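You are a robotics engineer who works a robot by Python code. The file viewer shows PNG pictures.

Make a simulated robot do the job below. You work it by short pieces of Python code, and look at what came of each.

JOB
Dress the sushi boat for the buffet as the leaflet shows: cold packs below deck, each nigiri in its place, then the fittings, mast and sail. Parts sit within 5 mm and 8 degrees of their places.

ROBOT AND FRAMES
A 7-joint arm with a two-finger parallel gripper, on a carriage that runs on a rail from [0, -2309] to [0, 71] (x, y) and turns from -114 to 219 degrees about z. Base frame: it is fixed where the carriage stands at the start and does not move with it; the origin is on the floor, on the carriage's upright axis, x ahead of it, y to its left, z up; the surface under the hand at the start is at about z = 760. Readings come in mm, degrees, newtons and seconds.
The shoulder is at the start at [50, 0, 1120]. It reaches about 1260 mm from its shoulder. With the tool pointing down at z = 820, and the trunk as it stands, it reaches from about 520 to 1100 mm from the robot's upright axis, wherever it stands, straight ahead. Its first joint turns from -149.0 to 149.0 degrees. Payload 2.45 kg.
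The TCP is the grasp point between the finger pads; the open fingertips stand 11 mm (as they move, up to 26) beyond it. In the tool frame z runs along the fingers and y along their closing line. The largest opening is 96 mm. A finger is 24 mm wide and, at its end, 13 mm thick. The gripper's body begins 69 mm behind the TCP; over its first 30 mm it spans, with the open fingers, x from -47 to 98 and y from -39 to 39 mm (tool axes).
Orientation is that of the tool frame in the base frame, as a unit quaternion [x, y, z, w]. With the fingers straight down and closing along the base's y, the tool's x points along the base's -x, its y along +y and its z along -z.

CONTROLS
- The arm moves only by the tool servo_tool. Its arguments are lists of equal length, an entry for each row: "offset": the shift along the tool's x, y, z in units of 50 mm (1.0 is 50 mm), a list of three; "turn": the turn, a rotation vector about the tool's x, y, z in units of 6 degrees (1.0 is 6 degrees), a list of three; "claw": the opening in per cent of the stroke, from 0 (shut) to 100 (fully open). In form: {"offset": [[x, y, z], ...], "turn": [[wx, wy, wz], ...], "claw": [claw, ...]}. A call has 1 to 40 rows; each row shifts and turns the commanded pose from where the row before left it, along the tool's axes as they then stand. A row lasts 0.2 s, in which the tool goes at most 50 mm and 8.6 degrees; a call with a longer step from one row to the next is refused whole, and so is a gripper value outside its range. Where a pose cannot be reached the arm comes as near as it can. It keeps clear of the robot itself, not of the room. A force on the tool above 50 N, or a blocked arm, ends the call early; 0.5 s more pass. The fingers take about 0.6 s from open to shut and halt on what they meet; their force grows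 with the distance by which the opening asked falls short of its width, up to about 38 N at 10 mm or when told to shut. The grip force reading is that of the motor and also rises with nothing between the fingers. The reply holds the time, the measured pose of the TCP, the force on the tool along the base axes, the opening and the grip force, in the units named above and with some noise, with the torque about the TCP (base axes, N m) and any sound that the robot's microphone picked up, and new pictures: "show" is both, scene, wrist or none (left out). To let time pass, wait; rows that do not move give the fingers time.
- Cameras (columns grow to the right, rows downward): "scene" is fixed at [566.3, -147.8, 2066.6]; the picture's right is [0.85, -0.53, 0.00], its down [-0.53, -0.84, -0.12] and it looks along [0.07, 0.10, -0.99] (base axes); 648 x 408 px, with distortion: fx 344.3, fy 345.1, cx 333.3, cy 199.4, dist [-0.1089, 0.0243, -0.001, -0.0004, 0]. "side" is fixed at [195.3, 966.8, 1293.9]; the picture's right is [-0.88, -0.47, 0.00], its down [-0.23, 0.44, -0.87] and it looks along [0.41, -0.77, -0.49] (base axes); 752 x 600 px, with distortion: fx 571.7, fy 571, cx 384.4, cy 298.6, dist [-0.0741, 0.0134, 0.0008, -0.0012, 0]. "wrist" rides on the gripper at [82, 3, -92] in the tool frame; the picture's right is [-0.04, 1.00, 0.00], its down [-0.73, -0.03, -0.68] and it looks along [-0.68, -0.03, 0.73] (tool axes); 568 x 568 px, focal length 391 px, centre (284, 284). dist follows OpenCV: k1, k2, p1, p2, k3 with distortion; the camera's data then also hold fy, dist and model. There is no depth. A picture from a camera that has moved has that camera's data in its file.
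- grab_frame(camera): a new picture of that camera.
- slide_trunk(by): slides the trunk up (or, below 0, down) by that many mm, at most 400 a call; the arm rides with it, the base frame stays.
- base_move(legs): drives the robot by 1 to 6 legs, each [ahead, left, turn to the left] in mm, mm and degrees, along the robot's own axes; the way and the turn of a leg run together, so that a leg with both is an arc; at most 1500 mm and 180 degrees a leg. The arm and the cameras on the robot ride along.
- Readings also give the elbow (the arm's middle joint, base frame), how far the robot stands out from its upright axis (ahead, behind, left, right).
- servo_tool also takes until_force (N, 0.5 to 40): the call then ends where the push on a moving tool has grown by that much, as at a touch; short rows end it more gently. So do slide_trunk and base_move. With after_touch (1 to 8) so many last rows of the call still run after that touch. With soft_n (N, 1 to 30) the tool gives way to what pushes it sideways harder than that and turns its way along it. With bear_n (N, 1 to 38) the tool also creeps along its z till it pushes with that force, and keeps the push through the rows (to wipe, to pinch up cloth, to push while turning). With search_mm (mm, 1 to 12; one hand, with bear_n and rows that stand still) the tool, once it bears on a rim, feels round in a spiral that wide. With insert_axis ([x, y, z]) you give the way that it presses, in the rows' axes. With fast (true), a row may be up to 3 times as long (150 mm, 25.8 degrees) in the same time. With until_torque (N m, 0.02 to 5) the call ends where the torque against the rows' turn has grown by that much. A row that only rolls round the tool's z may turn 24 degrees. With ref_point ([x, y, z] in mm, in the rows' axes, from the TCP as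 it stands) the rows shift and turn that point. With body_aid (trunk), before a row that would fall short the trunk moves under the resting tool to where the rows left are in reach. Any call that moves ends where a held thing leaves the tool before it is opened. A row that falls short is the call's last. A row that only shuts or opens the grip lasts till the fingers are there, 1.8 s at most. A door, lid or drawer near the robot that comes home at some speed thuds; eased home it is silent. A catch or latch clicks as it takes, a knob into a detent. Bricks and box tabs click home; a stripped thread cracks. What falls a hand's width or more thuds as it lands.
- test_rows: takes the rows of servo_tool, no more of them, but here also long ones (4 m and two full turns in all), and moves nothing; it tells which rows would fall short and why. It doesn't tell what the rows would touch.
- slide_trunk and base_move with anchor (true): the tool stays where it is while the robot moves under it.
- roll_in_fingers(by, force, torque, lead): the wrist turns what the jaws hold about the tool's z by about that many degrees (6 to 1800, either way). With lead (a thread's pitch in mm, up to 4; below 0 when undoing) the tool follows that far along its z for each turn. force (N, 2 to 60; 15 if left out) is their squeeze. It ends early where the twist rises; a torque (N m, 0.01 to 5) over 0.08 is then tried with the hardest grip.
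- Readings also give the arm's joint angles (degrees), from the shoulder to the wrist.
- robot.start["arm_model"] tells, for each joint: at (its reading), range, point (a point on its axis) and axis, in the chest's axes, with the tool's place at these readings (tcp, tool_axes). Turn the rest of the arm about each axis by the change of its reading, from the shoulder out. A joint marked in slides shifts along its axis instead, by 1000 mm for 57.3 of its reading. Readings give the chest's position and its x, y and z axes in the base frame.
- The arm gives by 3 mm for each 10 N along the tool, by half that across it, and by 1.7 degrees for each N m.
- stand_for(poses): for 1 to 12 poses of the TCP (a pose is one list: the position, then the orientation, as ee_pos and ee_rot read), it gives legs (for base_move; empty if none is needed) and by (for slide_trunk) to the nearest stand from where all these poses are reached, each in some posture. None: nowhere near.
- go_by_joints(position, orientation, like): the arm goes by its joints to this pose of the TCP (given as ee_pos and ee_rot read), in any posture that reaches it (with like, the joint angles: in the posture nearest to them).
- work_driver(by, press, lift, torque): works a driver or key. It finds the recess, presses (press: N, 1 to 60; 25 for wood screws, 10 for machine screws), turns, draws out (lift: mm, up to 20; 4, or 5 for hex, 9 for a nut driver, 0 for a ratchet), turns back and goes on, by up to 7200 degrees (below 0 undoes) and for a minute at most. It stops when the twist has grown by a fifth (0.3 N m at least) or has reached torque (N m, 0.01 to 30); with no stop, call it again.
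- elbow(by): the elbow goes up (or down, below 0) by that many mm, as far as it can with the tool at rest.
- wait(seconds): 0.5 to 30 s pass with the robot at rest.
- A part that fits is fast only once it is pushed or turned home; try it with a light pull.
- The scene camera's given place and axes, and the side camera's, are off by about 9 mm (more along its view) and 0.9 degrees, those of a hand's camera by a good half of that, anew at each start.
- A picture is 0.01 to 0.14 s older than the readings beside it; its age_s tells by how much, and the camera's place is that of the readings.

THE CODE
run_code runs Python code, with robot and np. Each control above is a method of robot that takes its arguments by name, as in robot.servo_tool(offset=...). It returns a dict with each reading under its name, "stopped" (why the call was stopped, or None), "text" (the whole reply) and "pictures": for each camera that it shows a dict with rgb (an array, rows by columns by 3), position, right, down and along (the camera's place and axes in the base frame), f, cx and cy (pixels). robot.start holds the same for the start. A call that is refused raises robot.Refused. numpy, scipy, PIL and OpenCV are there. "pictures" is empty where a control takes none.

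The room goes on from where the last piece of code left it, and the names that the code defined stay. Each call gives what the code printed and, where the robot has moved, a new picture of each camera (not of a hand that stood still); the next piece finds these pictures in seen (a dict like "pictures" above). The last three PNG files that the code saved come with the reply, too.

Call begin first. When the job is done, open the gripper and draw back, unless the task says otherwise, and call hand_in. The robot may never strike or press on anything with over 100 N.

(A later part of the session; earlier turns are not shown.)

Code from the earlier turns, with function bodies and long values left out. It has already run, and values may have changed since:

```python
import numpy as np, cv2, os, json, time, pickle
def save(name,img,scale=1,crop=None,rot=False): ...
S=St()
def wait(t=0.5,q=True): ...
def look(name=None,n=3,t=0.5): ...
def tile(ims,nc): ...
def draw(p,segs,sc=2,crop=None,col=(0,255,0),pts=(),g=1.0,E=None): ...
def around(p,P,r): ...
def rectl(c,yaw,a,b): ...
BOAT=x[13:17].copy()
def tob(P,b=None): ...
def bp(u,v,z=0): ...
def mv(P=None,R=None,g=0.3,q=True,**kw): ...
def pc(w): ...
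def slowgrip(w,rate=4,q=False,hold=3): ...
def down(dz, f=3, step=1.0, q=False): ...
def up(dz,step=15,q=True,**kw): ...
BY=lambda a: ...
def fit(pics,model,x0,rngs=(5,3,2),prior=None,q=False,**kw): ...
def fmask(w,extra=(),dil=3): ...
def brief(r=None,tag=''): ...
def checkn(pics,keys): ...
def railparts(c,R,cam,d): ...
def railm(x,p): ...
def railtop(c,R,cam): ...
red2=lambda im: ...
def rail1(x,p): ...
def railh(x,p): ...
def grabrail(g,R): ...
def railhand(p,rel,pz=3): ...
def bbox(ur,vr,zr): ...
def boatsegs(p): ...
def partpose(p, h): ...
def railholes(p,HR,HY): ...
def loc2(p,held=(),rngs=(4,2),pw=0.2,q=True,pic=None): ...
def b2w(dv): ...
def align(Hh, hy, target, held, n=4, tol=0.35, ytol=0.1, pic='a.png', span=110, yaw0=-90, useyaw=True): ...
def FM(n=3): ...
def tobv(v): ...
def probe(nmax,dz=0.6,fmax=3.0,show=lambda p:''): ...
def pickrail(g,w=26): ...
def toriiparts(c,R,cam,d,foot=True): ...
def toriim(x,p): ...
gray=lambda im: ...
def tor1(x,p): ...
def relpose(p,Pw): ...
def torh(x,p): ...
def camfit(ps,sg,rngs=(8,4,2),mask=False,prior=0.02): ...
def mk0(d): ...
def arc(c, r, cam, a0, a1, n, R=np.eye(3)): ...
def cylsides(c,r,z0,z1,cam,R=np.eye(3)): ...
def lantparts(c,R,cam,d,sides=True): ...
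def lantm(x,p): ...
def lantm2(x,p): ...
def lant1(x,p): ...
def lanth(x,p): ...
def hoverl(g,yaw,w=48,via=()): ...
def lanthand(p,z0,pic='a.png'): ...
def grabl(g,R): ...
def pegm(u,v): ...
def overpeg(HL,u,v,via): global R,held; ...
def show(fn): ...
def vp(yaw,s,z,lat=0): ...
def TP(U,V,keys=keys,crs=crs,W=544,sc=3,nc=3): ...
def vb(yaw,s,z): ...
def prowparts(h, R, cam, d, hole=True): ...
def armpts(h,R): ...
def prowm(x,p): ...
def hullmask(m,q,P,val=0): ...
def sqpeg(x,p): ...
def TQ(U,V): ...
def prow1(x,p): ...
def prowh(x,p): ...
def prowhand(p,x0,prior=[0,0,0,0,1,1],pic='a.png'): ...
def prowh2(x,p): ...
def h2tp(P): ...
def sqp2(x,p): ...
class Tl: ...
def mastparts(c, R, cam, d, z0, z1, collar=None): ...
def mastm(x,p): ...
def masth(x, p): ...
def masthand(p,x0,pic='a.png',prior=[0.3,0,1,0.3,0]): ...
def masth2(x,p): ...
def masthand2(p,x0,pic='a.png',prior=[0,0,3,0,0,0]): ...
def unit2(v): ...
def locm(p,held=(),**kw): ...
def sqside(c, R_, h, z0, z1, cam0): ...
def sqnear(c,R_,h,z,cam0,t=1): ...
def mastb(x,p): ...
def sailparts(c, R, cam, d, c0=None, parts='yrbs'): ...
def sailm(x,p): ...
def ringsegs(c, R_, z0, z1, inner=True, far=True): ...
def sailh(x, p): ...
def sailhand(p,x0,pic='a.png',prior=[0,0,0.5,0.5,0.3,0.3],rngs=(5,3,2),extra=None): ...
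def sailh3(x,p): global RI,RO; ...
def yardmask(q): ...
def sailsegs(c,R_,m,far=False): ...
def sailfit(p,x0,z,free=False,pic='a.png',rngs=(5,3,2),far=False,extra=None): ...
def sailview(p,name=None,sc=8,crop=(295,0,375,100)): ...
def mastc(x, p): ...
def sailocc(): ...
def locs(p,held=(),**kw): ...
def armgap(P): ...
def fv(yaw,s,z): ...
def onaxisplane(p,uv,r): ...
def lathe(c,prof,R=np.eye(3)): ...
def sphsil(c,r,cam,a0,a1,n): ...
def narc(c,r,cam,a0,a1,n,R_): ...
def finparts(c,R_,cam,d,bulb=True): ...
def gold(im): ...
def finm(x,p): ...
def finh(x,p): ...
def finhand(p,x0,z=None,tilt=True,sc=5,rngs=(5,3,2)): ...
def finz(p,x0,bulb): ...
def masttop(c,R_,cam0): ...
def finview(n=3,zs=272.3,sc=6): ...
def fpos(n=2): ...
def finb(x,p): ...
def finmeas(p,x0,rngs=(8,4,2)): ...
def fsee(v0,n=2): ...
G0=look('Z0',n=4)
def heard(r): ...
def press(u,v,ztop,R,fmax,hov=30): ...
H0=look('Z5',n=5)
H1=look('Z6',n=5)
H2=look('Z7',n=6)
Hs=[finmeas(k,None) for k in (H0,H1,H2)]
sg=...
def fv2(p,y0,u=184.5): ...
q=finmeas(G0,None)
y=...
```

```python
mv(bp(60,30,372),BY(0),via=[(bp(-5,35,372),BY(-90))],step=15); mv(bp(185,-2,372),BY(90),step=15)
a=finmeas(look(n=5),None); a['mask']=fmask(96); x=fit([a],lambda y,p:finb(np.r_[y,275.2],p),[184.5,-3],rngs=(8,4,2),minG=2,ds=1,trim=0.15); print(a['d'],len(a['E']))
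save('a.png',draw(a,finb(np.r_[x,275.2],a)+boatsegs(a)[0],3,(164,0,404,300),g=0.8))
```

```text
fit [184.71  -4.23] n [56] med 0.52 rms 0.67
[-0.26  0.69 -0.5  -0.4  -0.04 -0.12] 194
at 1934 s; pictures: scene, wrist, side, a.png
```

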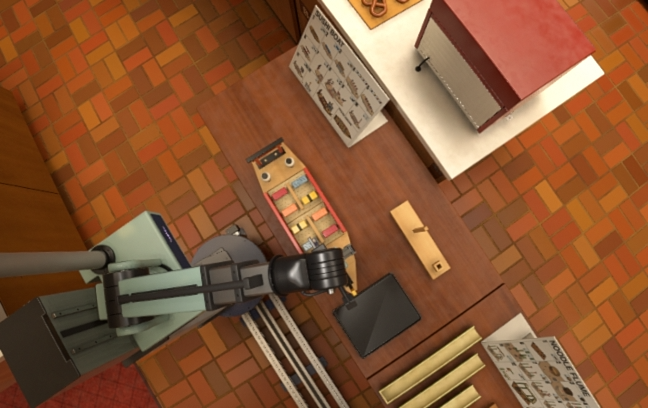

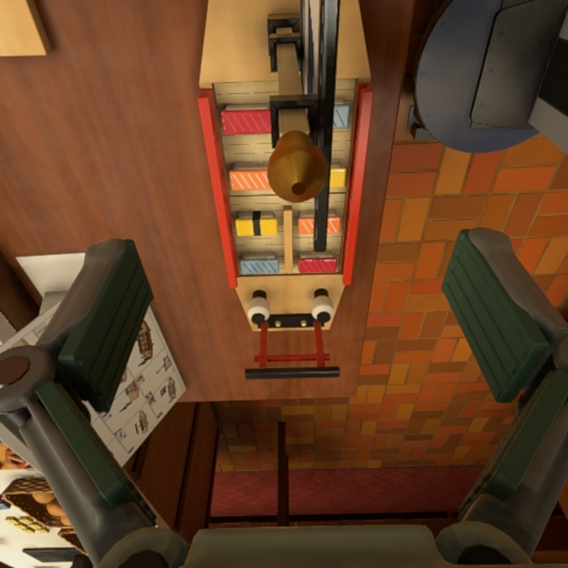

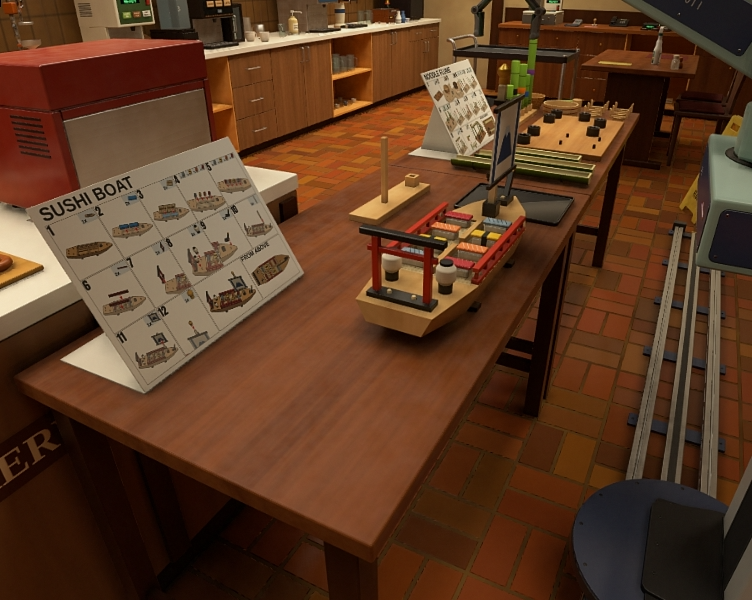

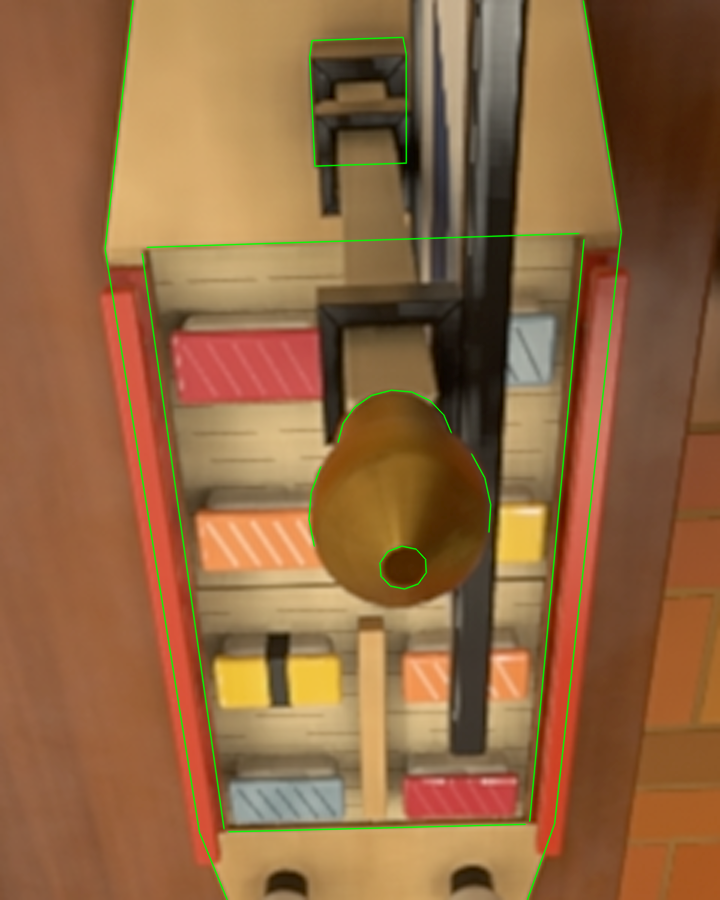

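```python
t=tob(a['T']); mv(S.cp+b2w(np.array([184.7-t[0],-4.2-t[1],326-t[2]])),S.cR,step=8,claw=pc(46),g=0)
down(13,f=2,step=2,q=True); slowgrip(36,rate=2,q=True)
t,y=fsee([184.7,-4.0]); F0,M0=FM(4)
for i in range(30):
    st=2.0 if t[1]<12 else 0.8
    mv(S.cp+b2w(np.array([np.clip(0.3*(185-t[0]),-.4,.4),st,0])),S.cR,g=0,chk=False,step=1); F,M=FM(2); dF=tobv(F-F0); print(i,'F',dF,end=' ')
    t,y=fsee([185,max(y[1],(t[1]+st-5)*0.925)])
    if (dF[1]<-0.75 and t[1]>14) or dF[1]<-1.5 or y[1]>12.9 or t[1]>19.5: break
for i in range(22):
    st=2.0 if t[1]>9 else 0.9
    mv(S.cp+b2w(np.array([np.clip(0.3*(185-t[0]),-.4,.4),-st,0])),S.cR,g=0,chk=False,step=0.4)
    t,y=fsee([185,min(y[1],(t[1]-st-5)*0.925+0.5)] if t[1]>5 else y)
    if t[1]-5-y[1]/0.925<-3.0: break
wait(10); t,y=fsee(y,n=4); save('a.png',S.im)
```

```text
tcp [184.33  -4.3  313.63] finial [184.08  -3.95] 40
0 F [-0.16  0.02  0.03] tcp [185.34  -1.83 314.29] finial [184.54  -3.77] 42
1 F [-0.26 -0.23 -0.22] tcp [184.38   0.48 314.48] finial [184.24  -3.95] 42
2 F [-0.35  0.03  0.23] tcp [184.71   2.69 314.27] finial [184.54  -1.99] 41
3 F [-0.1  -0.26  0.03] tcp [185.44   4.85 314.55] finial [184.9   -0.01] 42
4 F [-0.17 -0.27  0.22] tcp [185.06   6.33 314.76] finial [184.35   1.33] 38
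5 F [-0.3  -0.28  0.04] tcp [184.39   8.54 314.27] finial [184.11   3.53] 40
6 F [-0.3  -0.26 -0.03] tcp [184.49  10.08 313.13] finial [184.49   4.98] 40
7 F [-0.2   0.02  0.06] tcp [184.76  12.17 314.18] finial [184.46   6.91] 39
8 F [-0.29  0.03  0.02] tcp [185.76  13.34 314.14] finial [185.38   7.97] 39
9 F [-0.05 -0.22 -0.3 ] tcp [186.01  13.57 314.98] finial [185.02   8.13] 38
10 F [ 0.17 -0.43  0.1 ] tcp [185.3   14.89 313.78] finial [184.59   9.38] 39
11 F [-0.33 -0.53  0.04] tcp [185.25  16.03 314.51] finial [184.11  10.29] 39
12 F [-0.35 -0.4  -0.22] tcp [185.15  16.04 314.4 ] finial [184.08  10.33] 39
13 F [ 0.01 -0.29 -0.2 ] tcp [185.    18.07 313.91] finial [185.05  12.32] 40
14 F [-0.19 -0.83 -0.09] tcp [184.87  18.04 314.14] finial [184.77  12.26] 39
tcp [184.37  17.03 313.01] finial [184.4   11.32] 39
tcp [185.03  15.09 313.48] finial [184.74   9.63] 39
tcp [184.94  12.9  313.92] finial [184.38   7.57] 39
tcp [184.93  10.48 314.15] finial [184.18   5.3 ] 39
tcp [183.93  10.09 314.18] finial [183.33   4.85] 42
tcp [185.48   8.03 314.01] finial [184.89   3.01] 40
tcp [185.24   6.62 314.83] finial [184.04   1.55] 40
tcp [185.75   5.75 313.87] finial [185.16   0.85] 42
tcp [185.36   5.05 313.94] finial [184.69   0.12] 40
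tcp [185.67   3.9  314.86] finial [184.49  -0.9 ] 40
tcp [185.03   3.31 314.98] finial [184.26  -0.84] 40
tcp [185.45   2.5  314.69] finial [184.57  -0.6 ] 39
tcp [184.93   1.38 314.69] finial [184.58  -0.83] 39
tcp [184.93   1.39 314.65] finial [184.59  -0.86] 39
tcp [184.35  -0.93 314.46] finial [184.63  -0.94] 41
tcp [184.38  -0.73 314.48] finial [184.63  -0.77] 41
at 2008 s; pictures: scene, wrist, side, a.png
```

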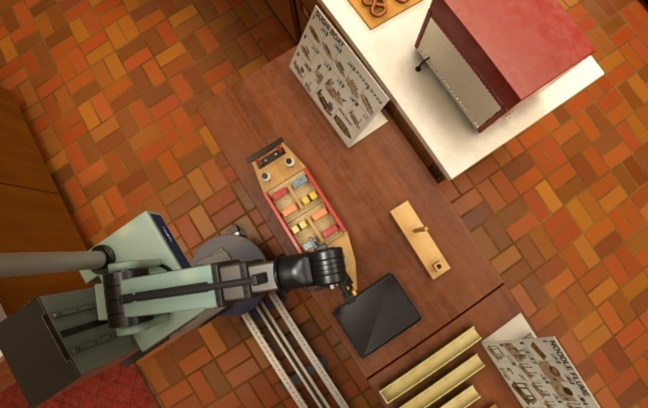

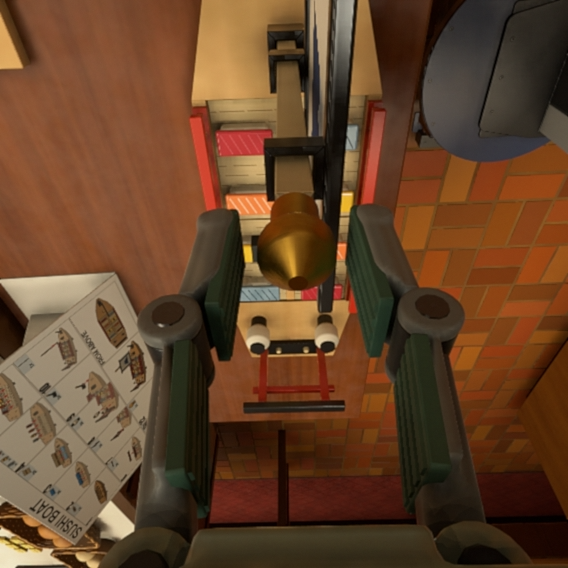

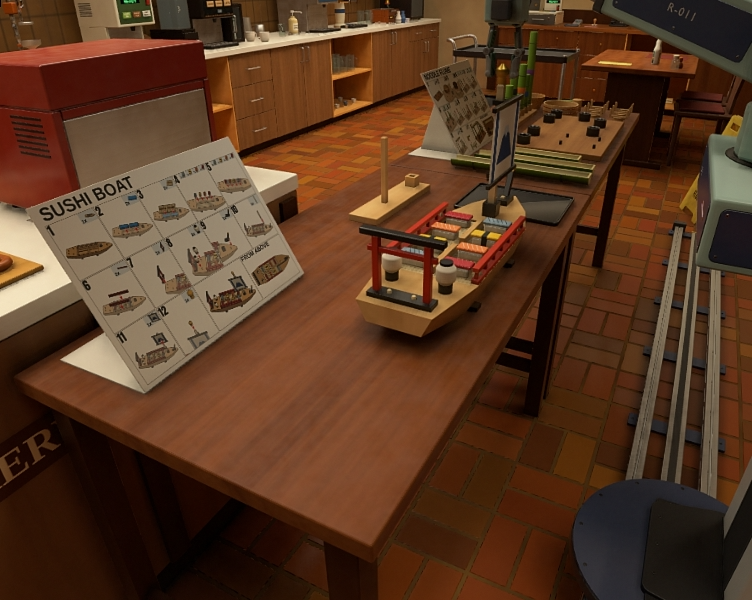

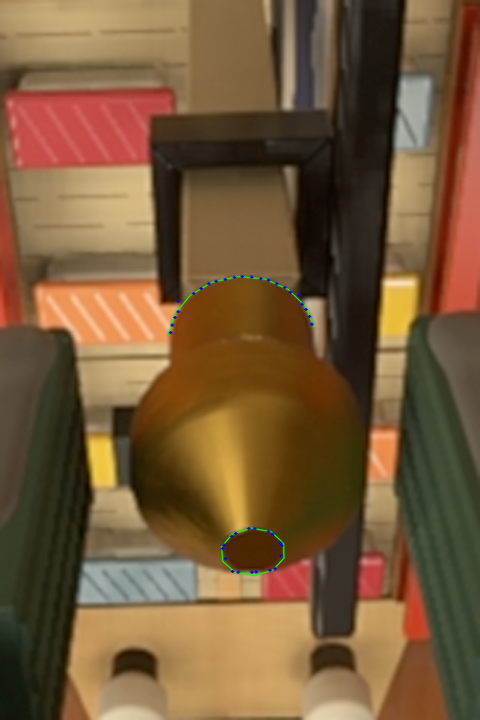

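```python
slowgrip(60,rate=3,q=True); up(33,step=5); up(25,step=8,claw=100)
x=np.array([184.6,-0.9])
for i in range(4):
    a=finmeas(look(n=5,t=0.5 if i==0 else 30),None); a['mask']=fmask(96); x=fit([a],lambda y,p:finb(np.r_[y,275.2],p),x,rngs=(6,3,2),minG=2,ds=1,trim=0.15,q=True); print(S.last['time'],x)
mv(bp(20,45,372),BY(0),step=12); mv(bp(-70,60,365),BY(-90),step=12)
p=look('ZF',n=6); print(fv2(p,[x[1],275])); wait(20); p=look('ZF',n=6); y=fv2(p,[x[1],275]); print(y); brief()
q=finmeas(p,None); save('a.png',draw(q,finb([185,0,275],q)+[(bp(98,-17,244),bp(272,-17,244)),(bp(98,-17,94),bp(98,-17,244))],2.5,(120,60,400,520),g=0.8)[::-1,::-1].copy())
```

```text
2014.3 [184.66  -0.76]
2044.3 [184.7   -0.77]
2074.3 [184.67  -0.75]
2104.3 [184.66  -0.77]
[ -0.7  275.43]
[ -0.84 275.41]
 t 2133.0 pos [602.5, 82.8, 1195.7] ypr [-90.81  -0.     0.  ] F [0.0, -0.3, 0.5] M [0.01, 0.03, 0.02] w 96.1 gf 0.1 stop 
    > mean force: [0.19, 0.09, -0.13]
at 2133 s; pictures: scene, wrist, side, a.png
```

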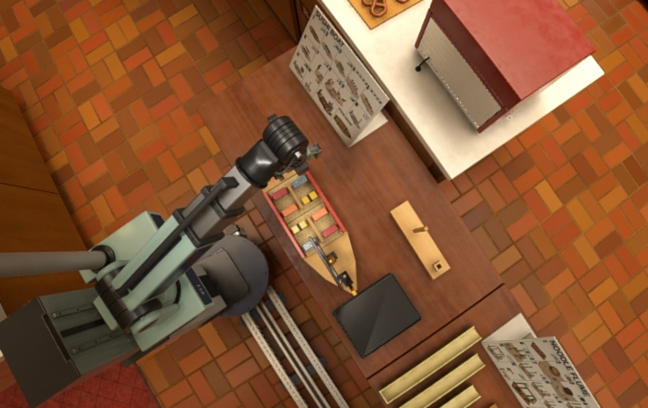

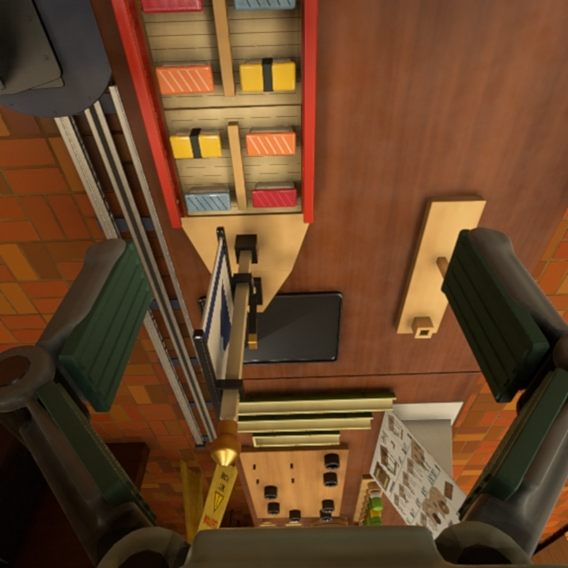

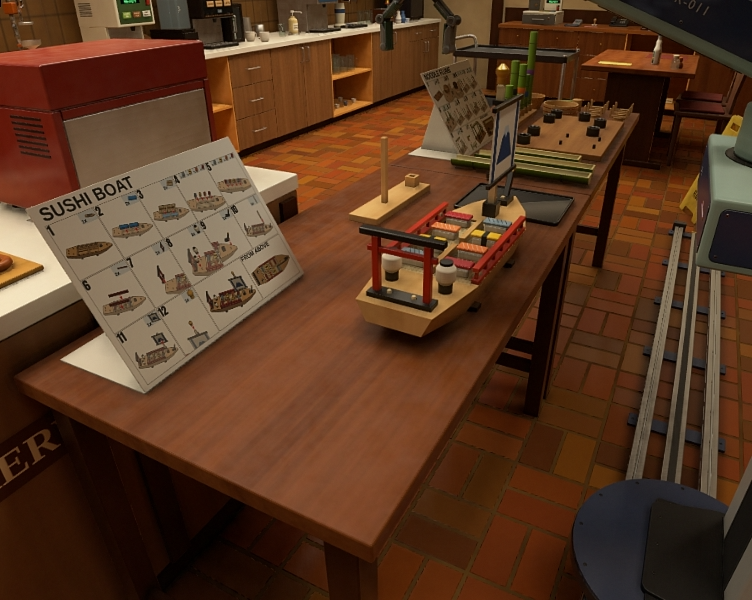

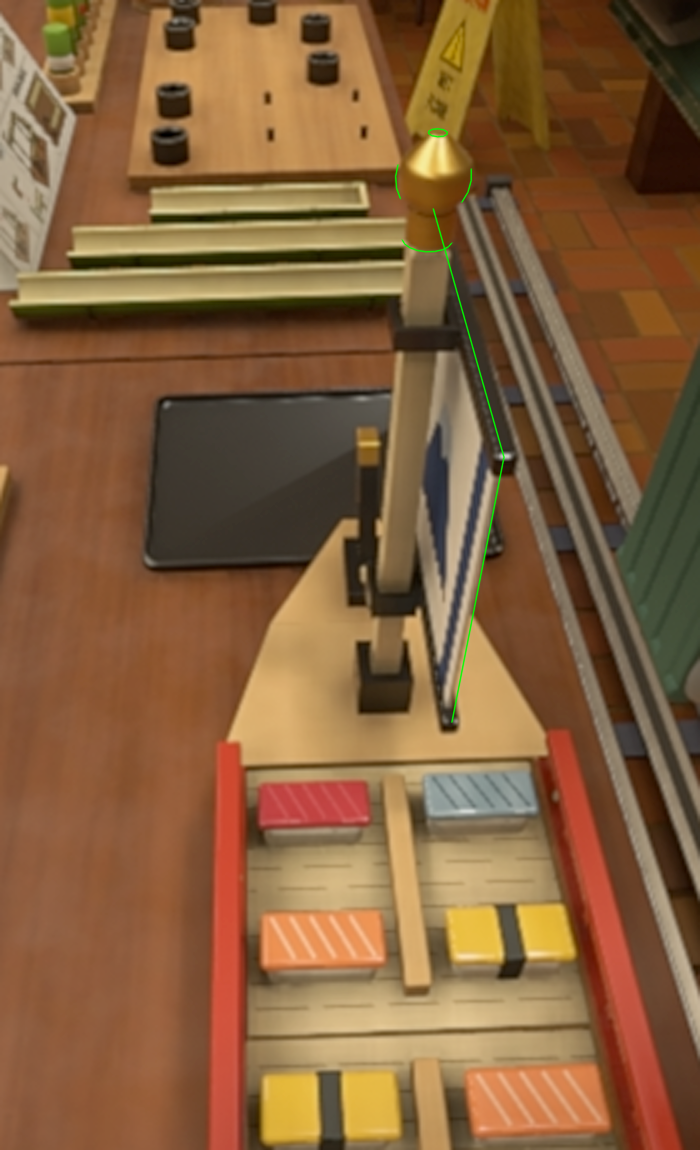

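```python
from PIL import Image
import numpy as np
for cam in ["scene","side","wrist"]:
    r = robot.grab_frame(camera=cam)
    p = r["pictures"][cam]
    im = Image.fromarray(np.asarray(p["rgb"]).astype(np.uint8))
    im = im.resize((im.width*2, im.height*2), Image.LANCZOS)
    im.save(f"final_{cam}.png")
print(r["text"][:1200])
```

```text
taken
at 2133 s; pictures: final_scene.png, final_side.png, final_wrist.png
```

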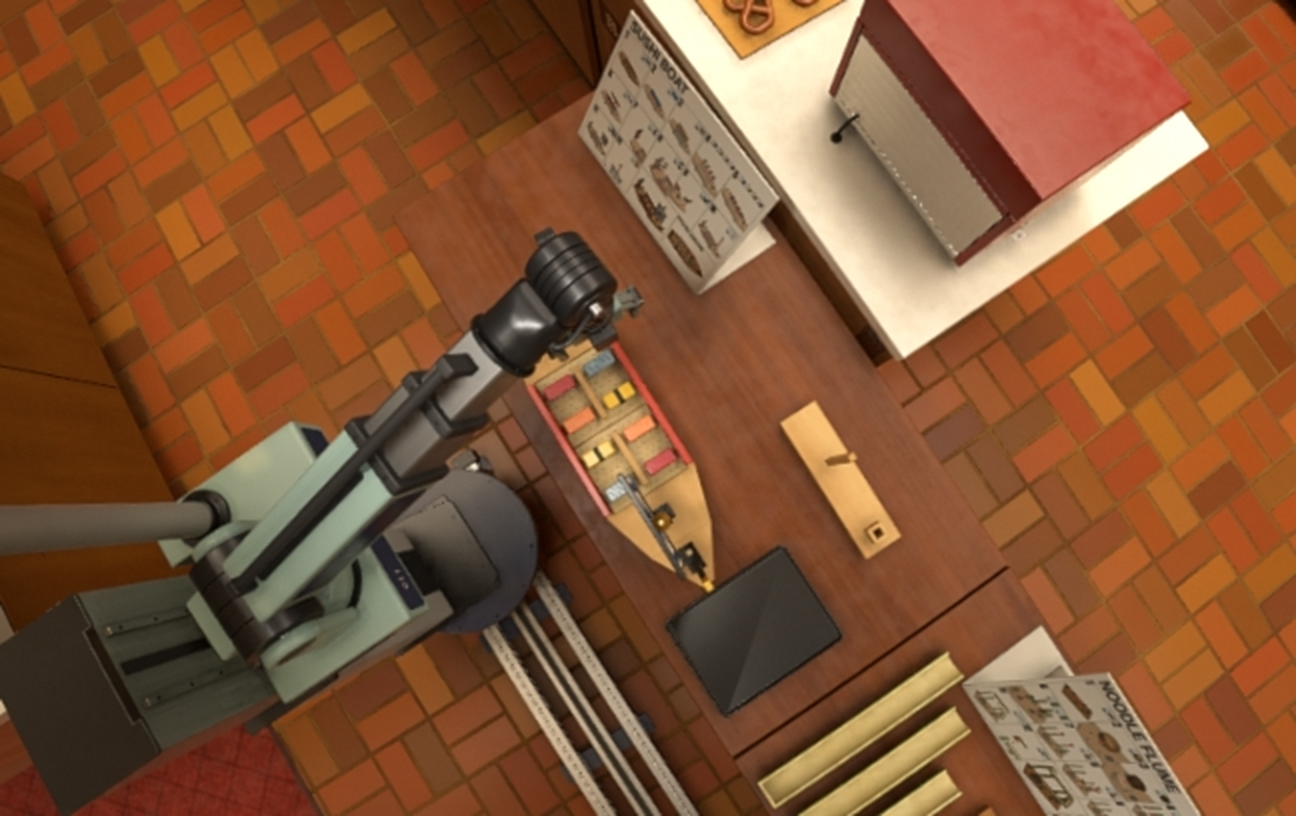

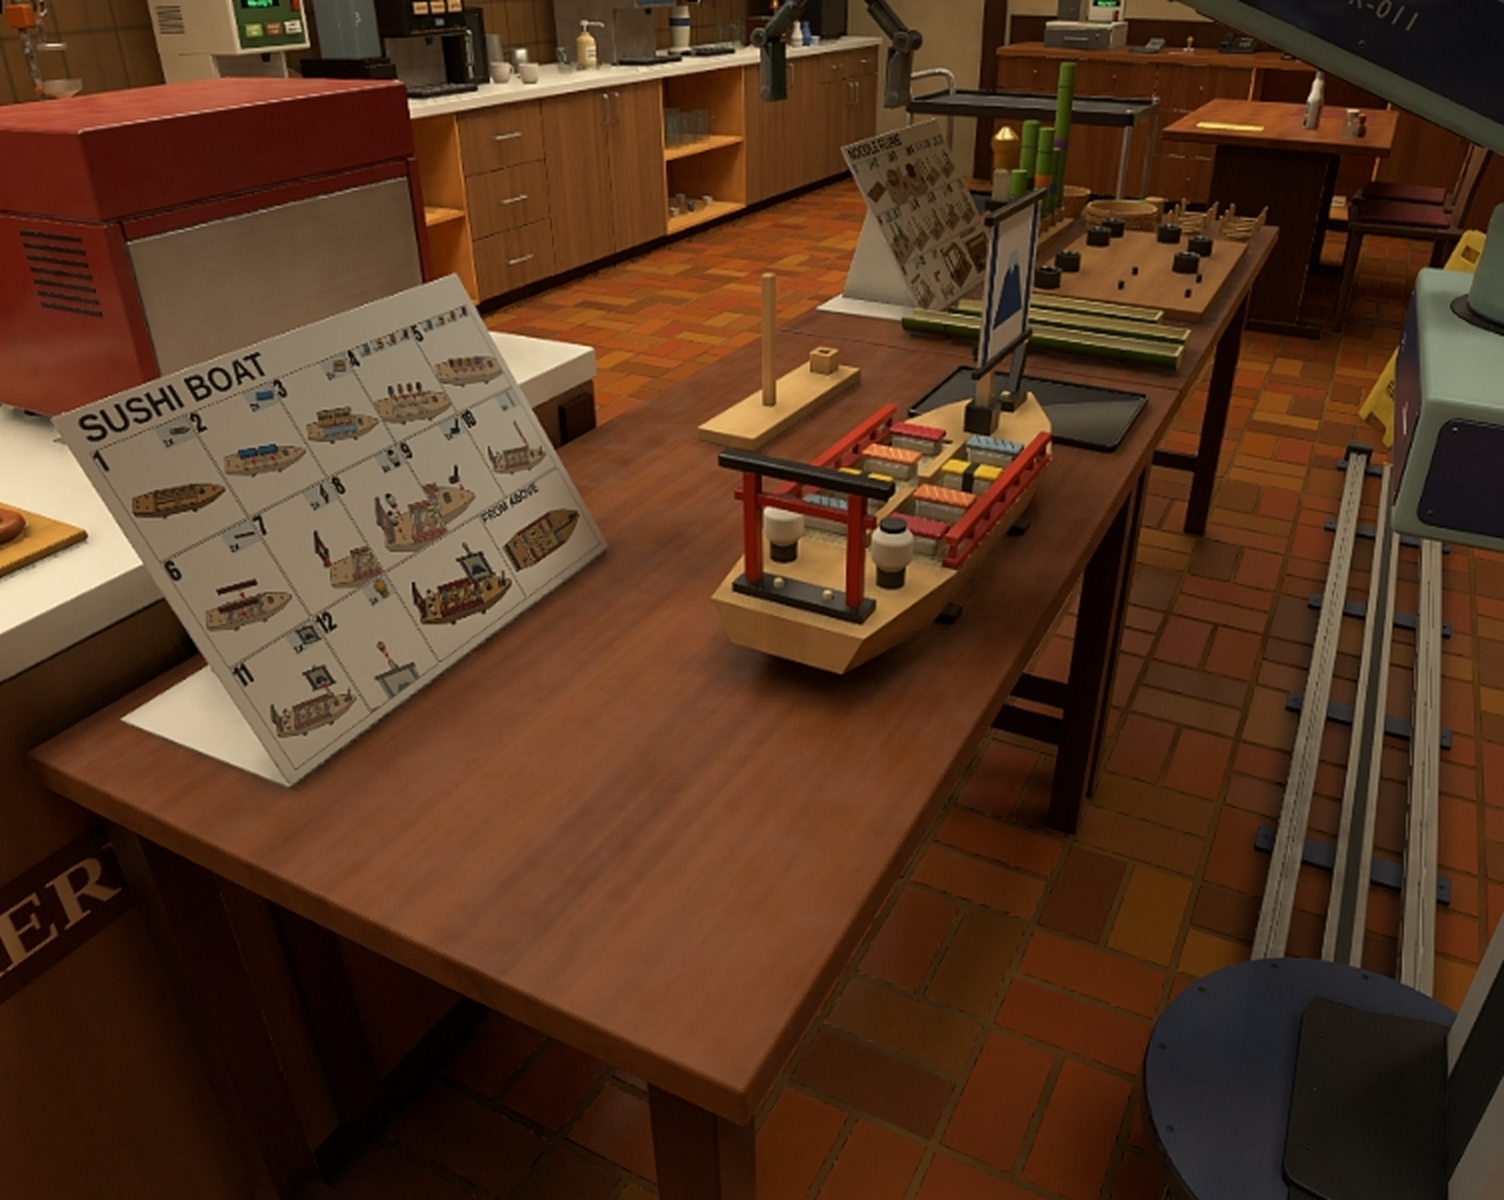

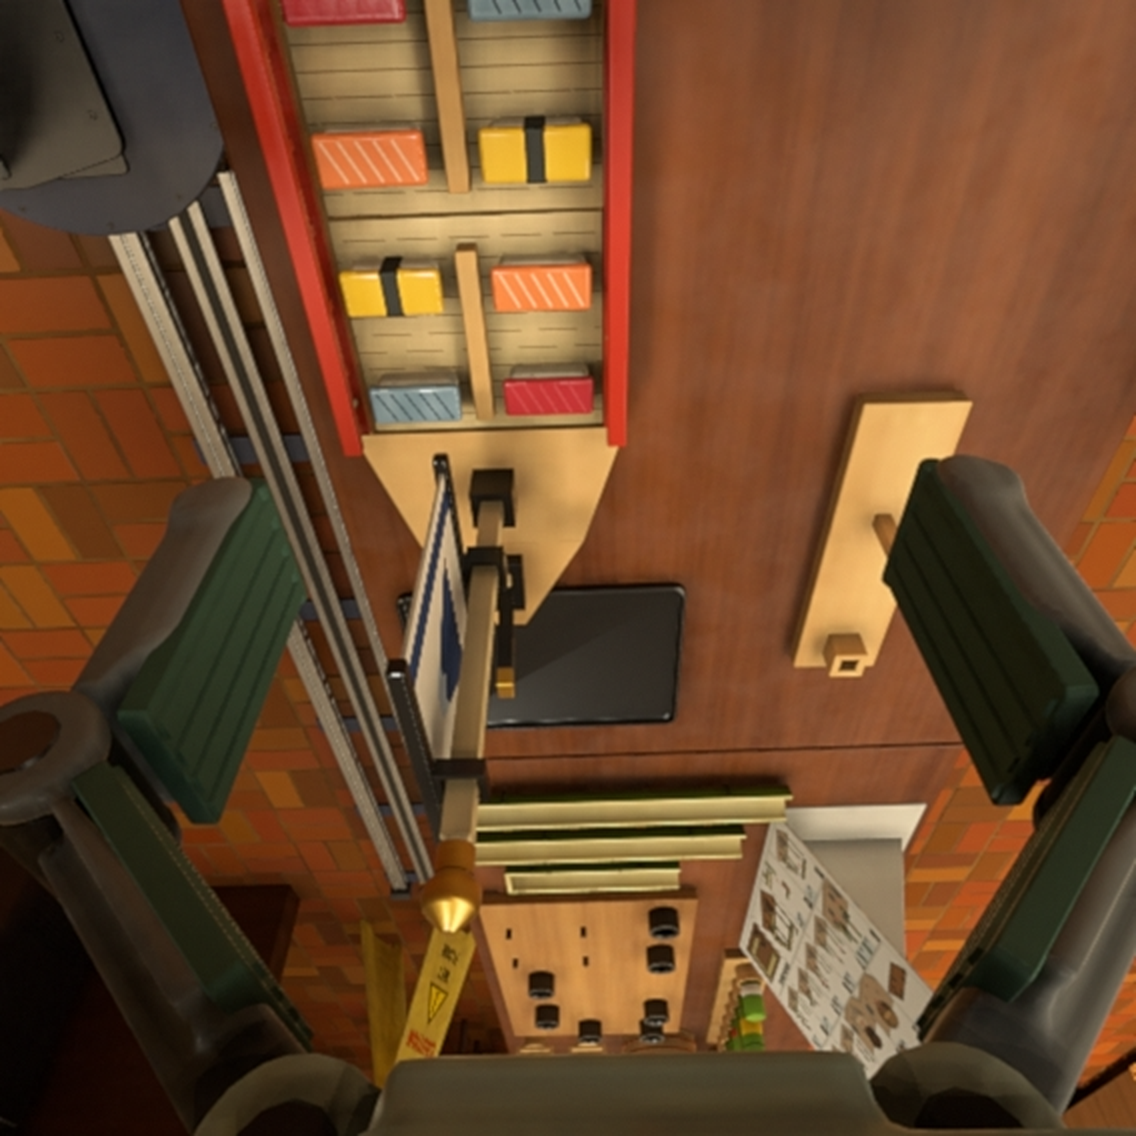

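Request:
hand_in()

```text
Handed in.
```

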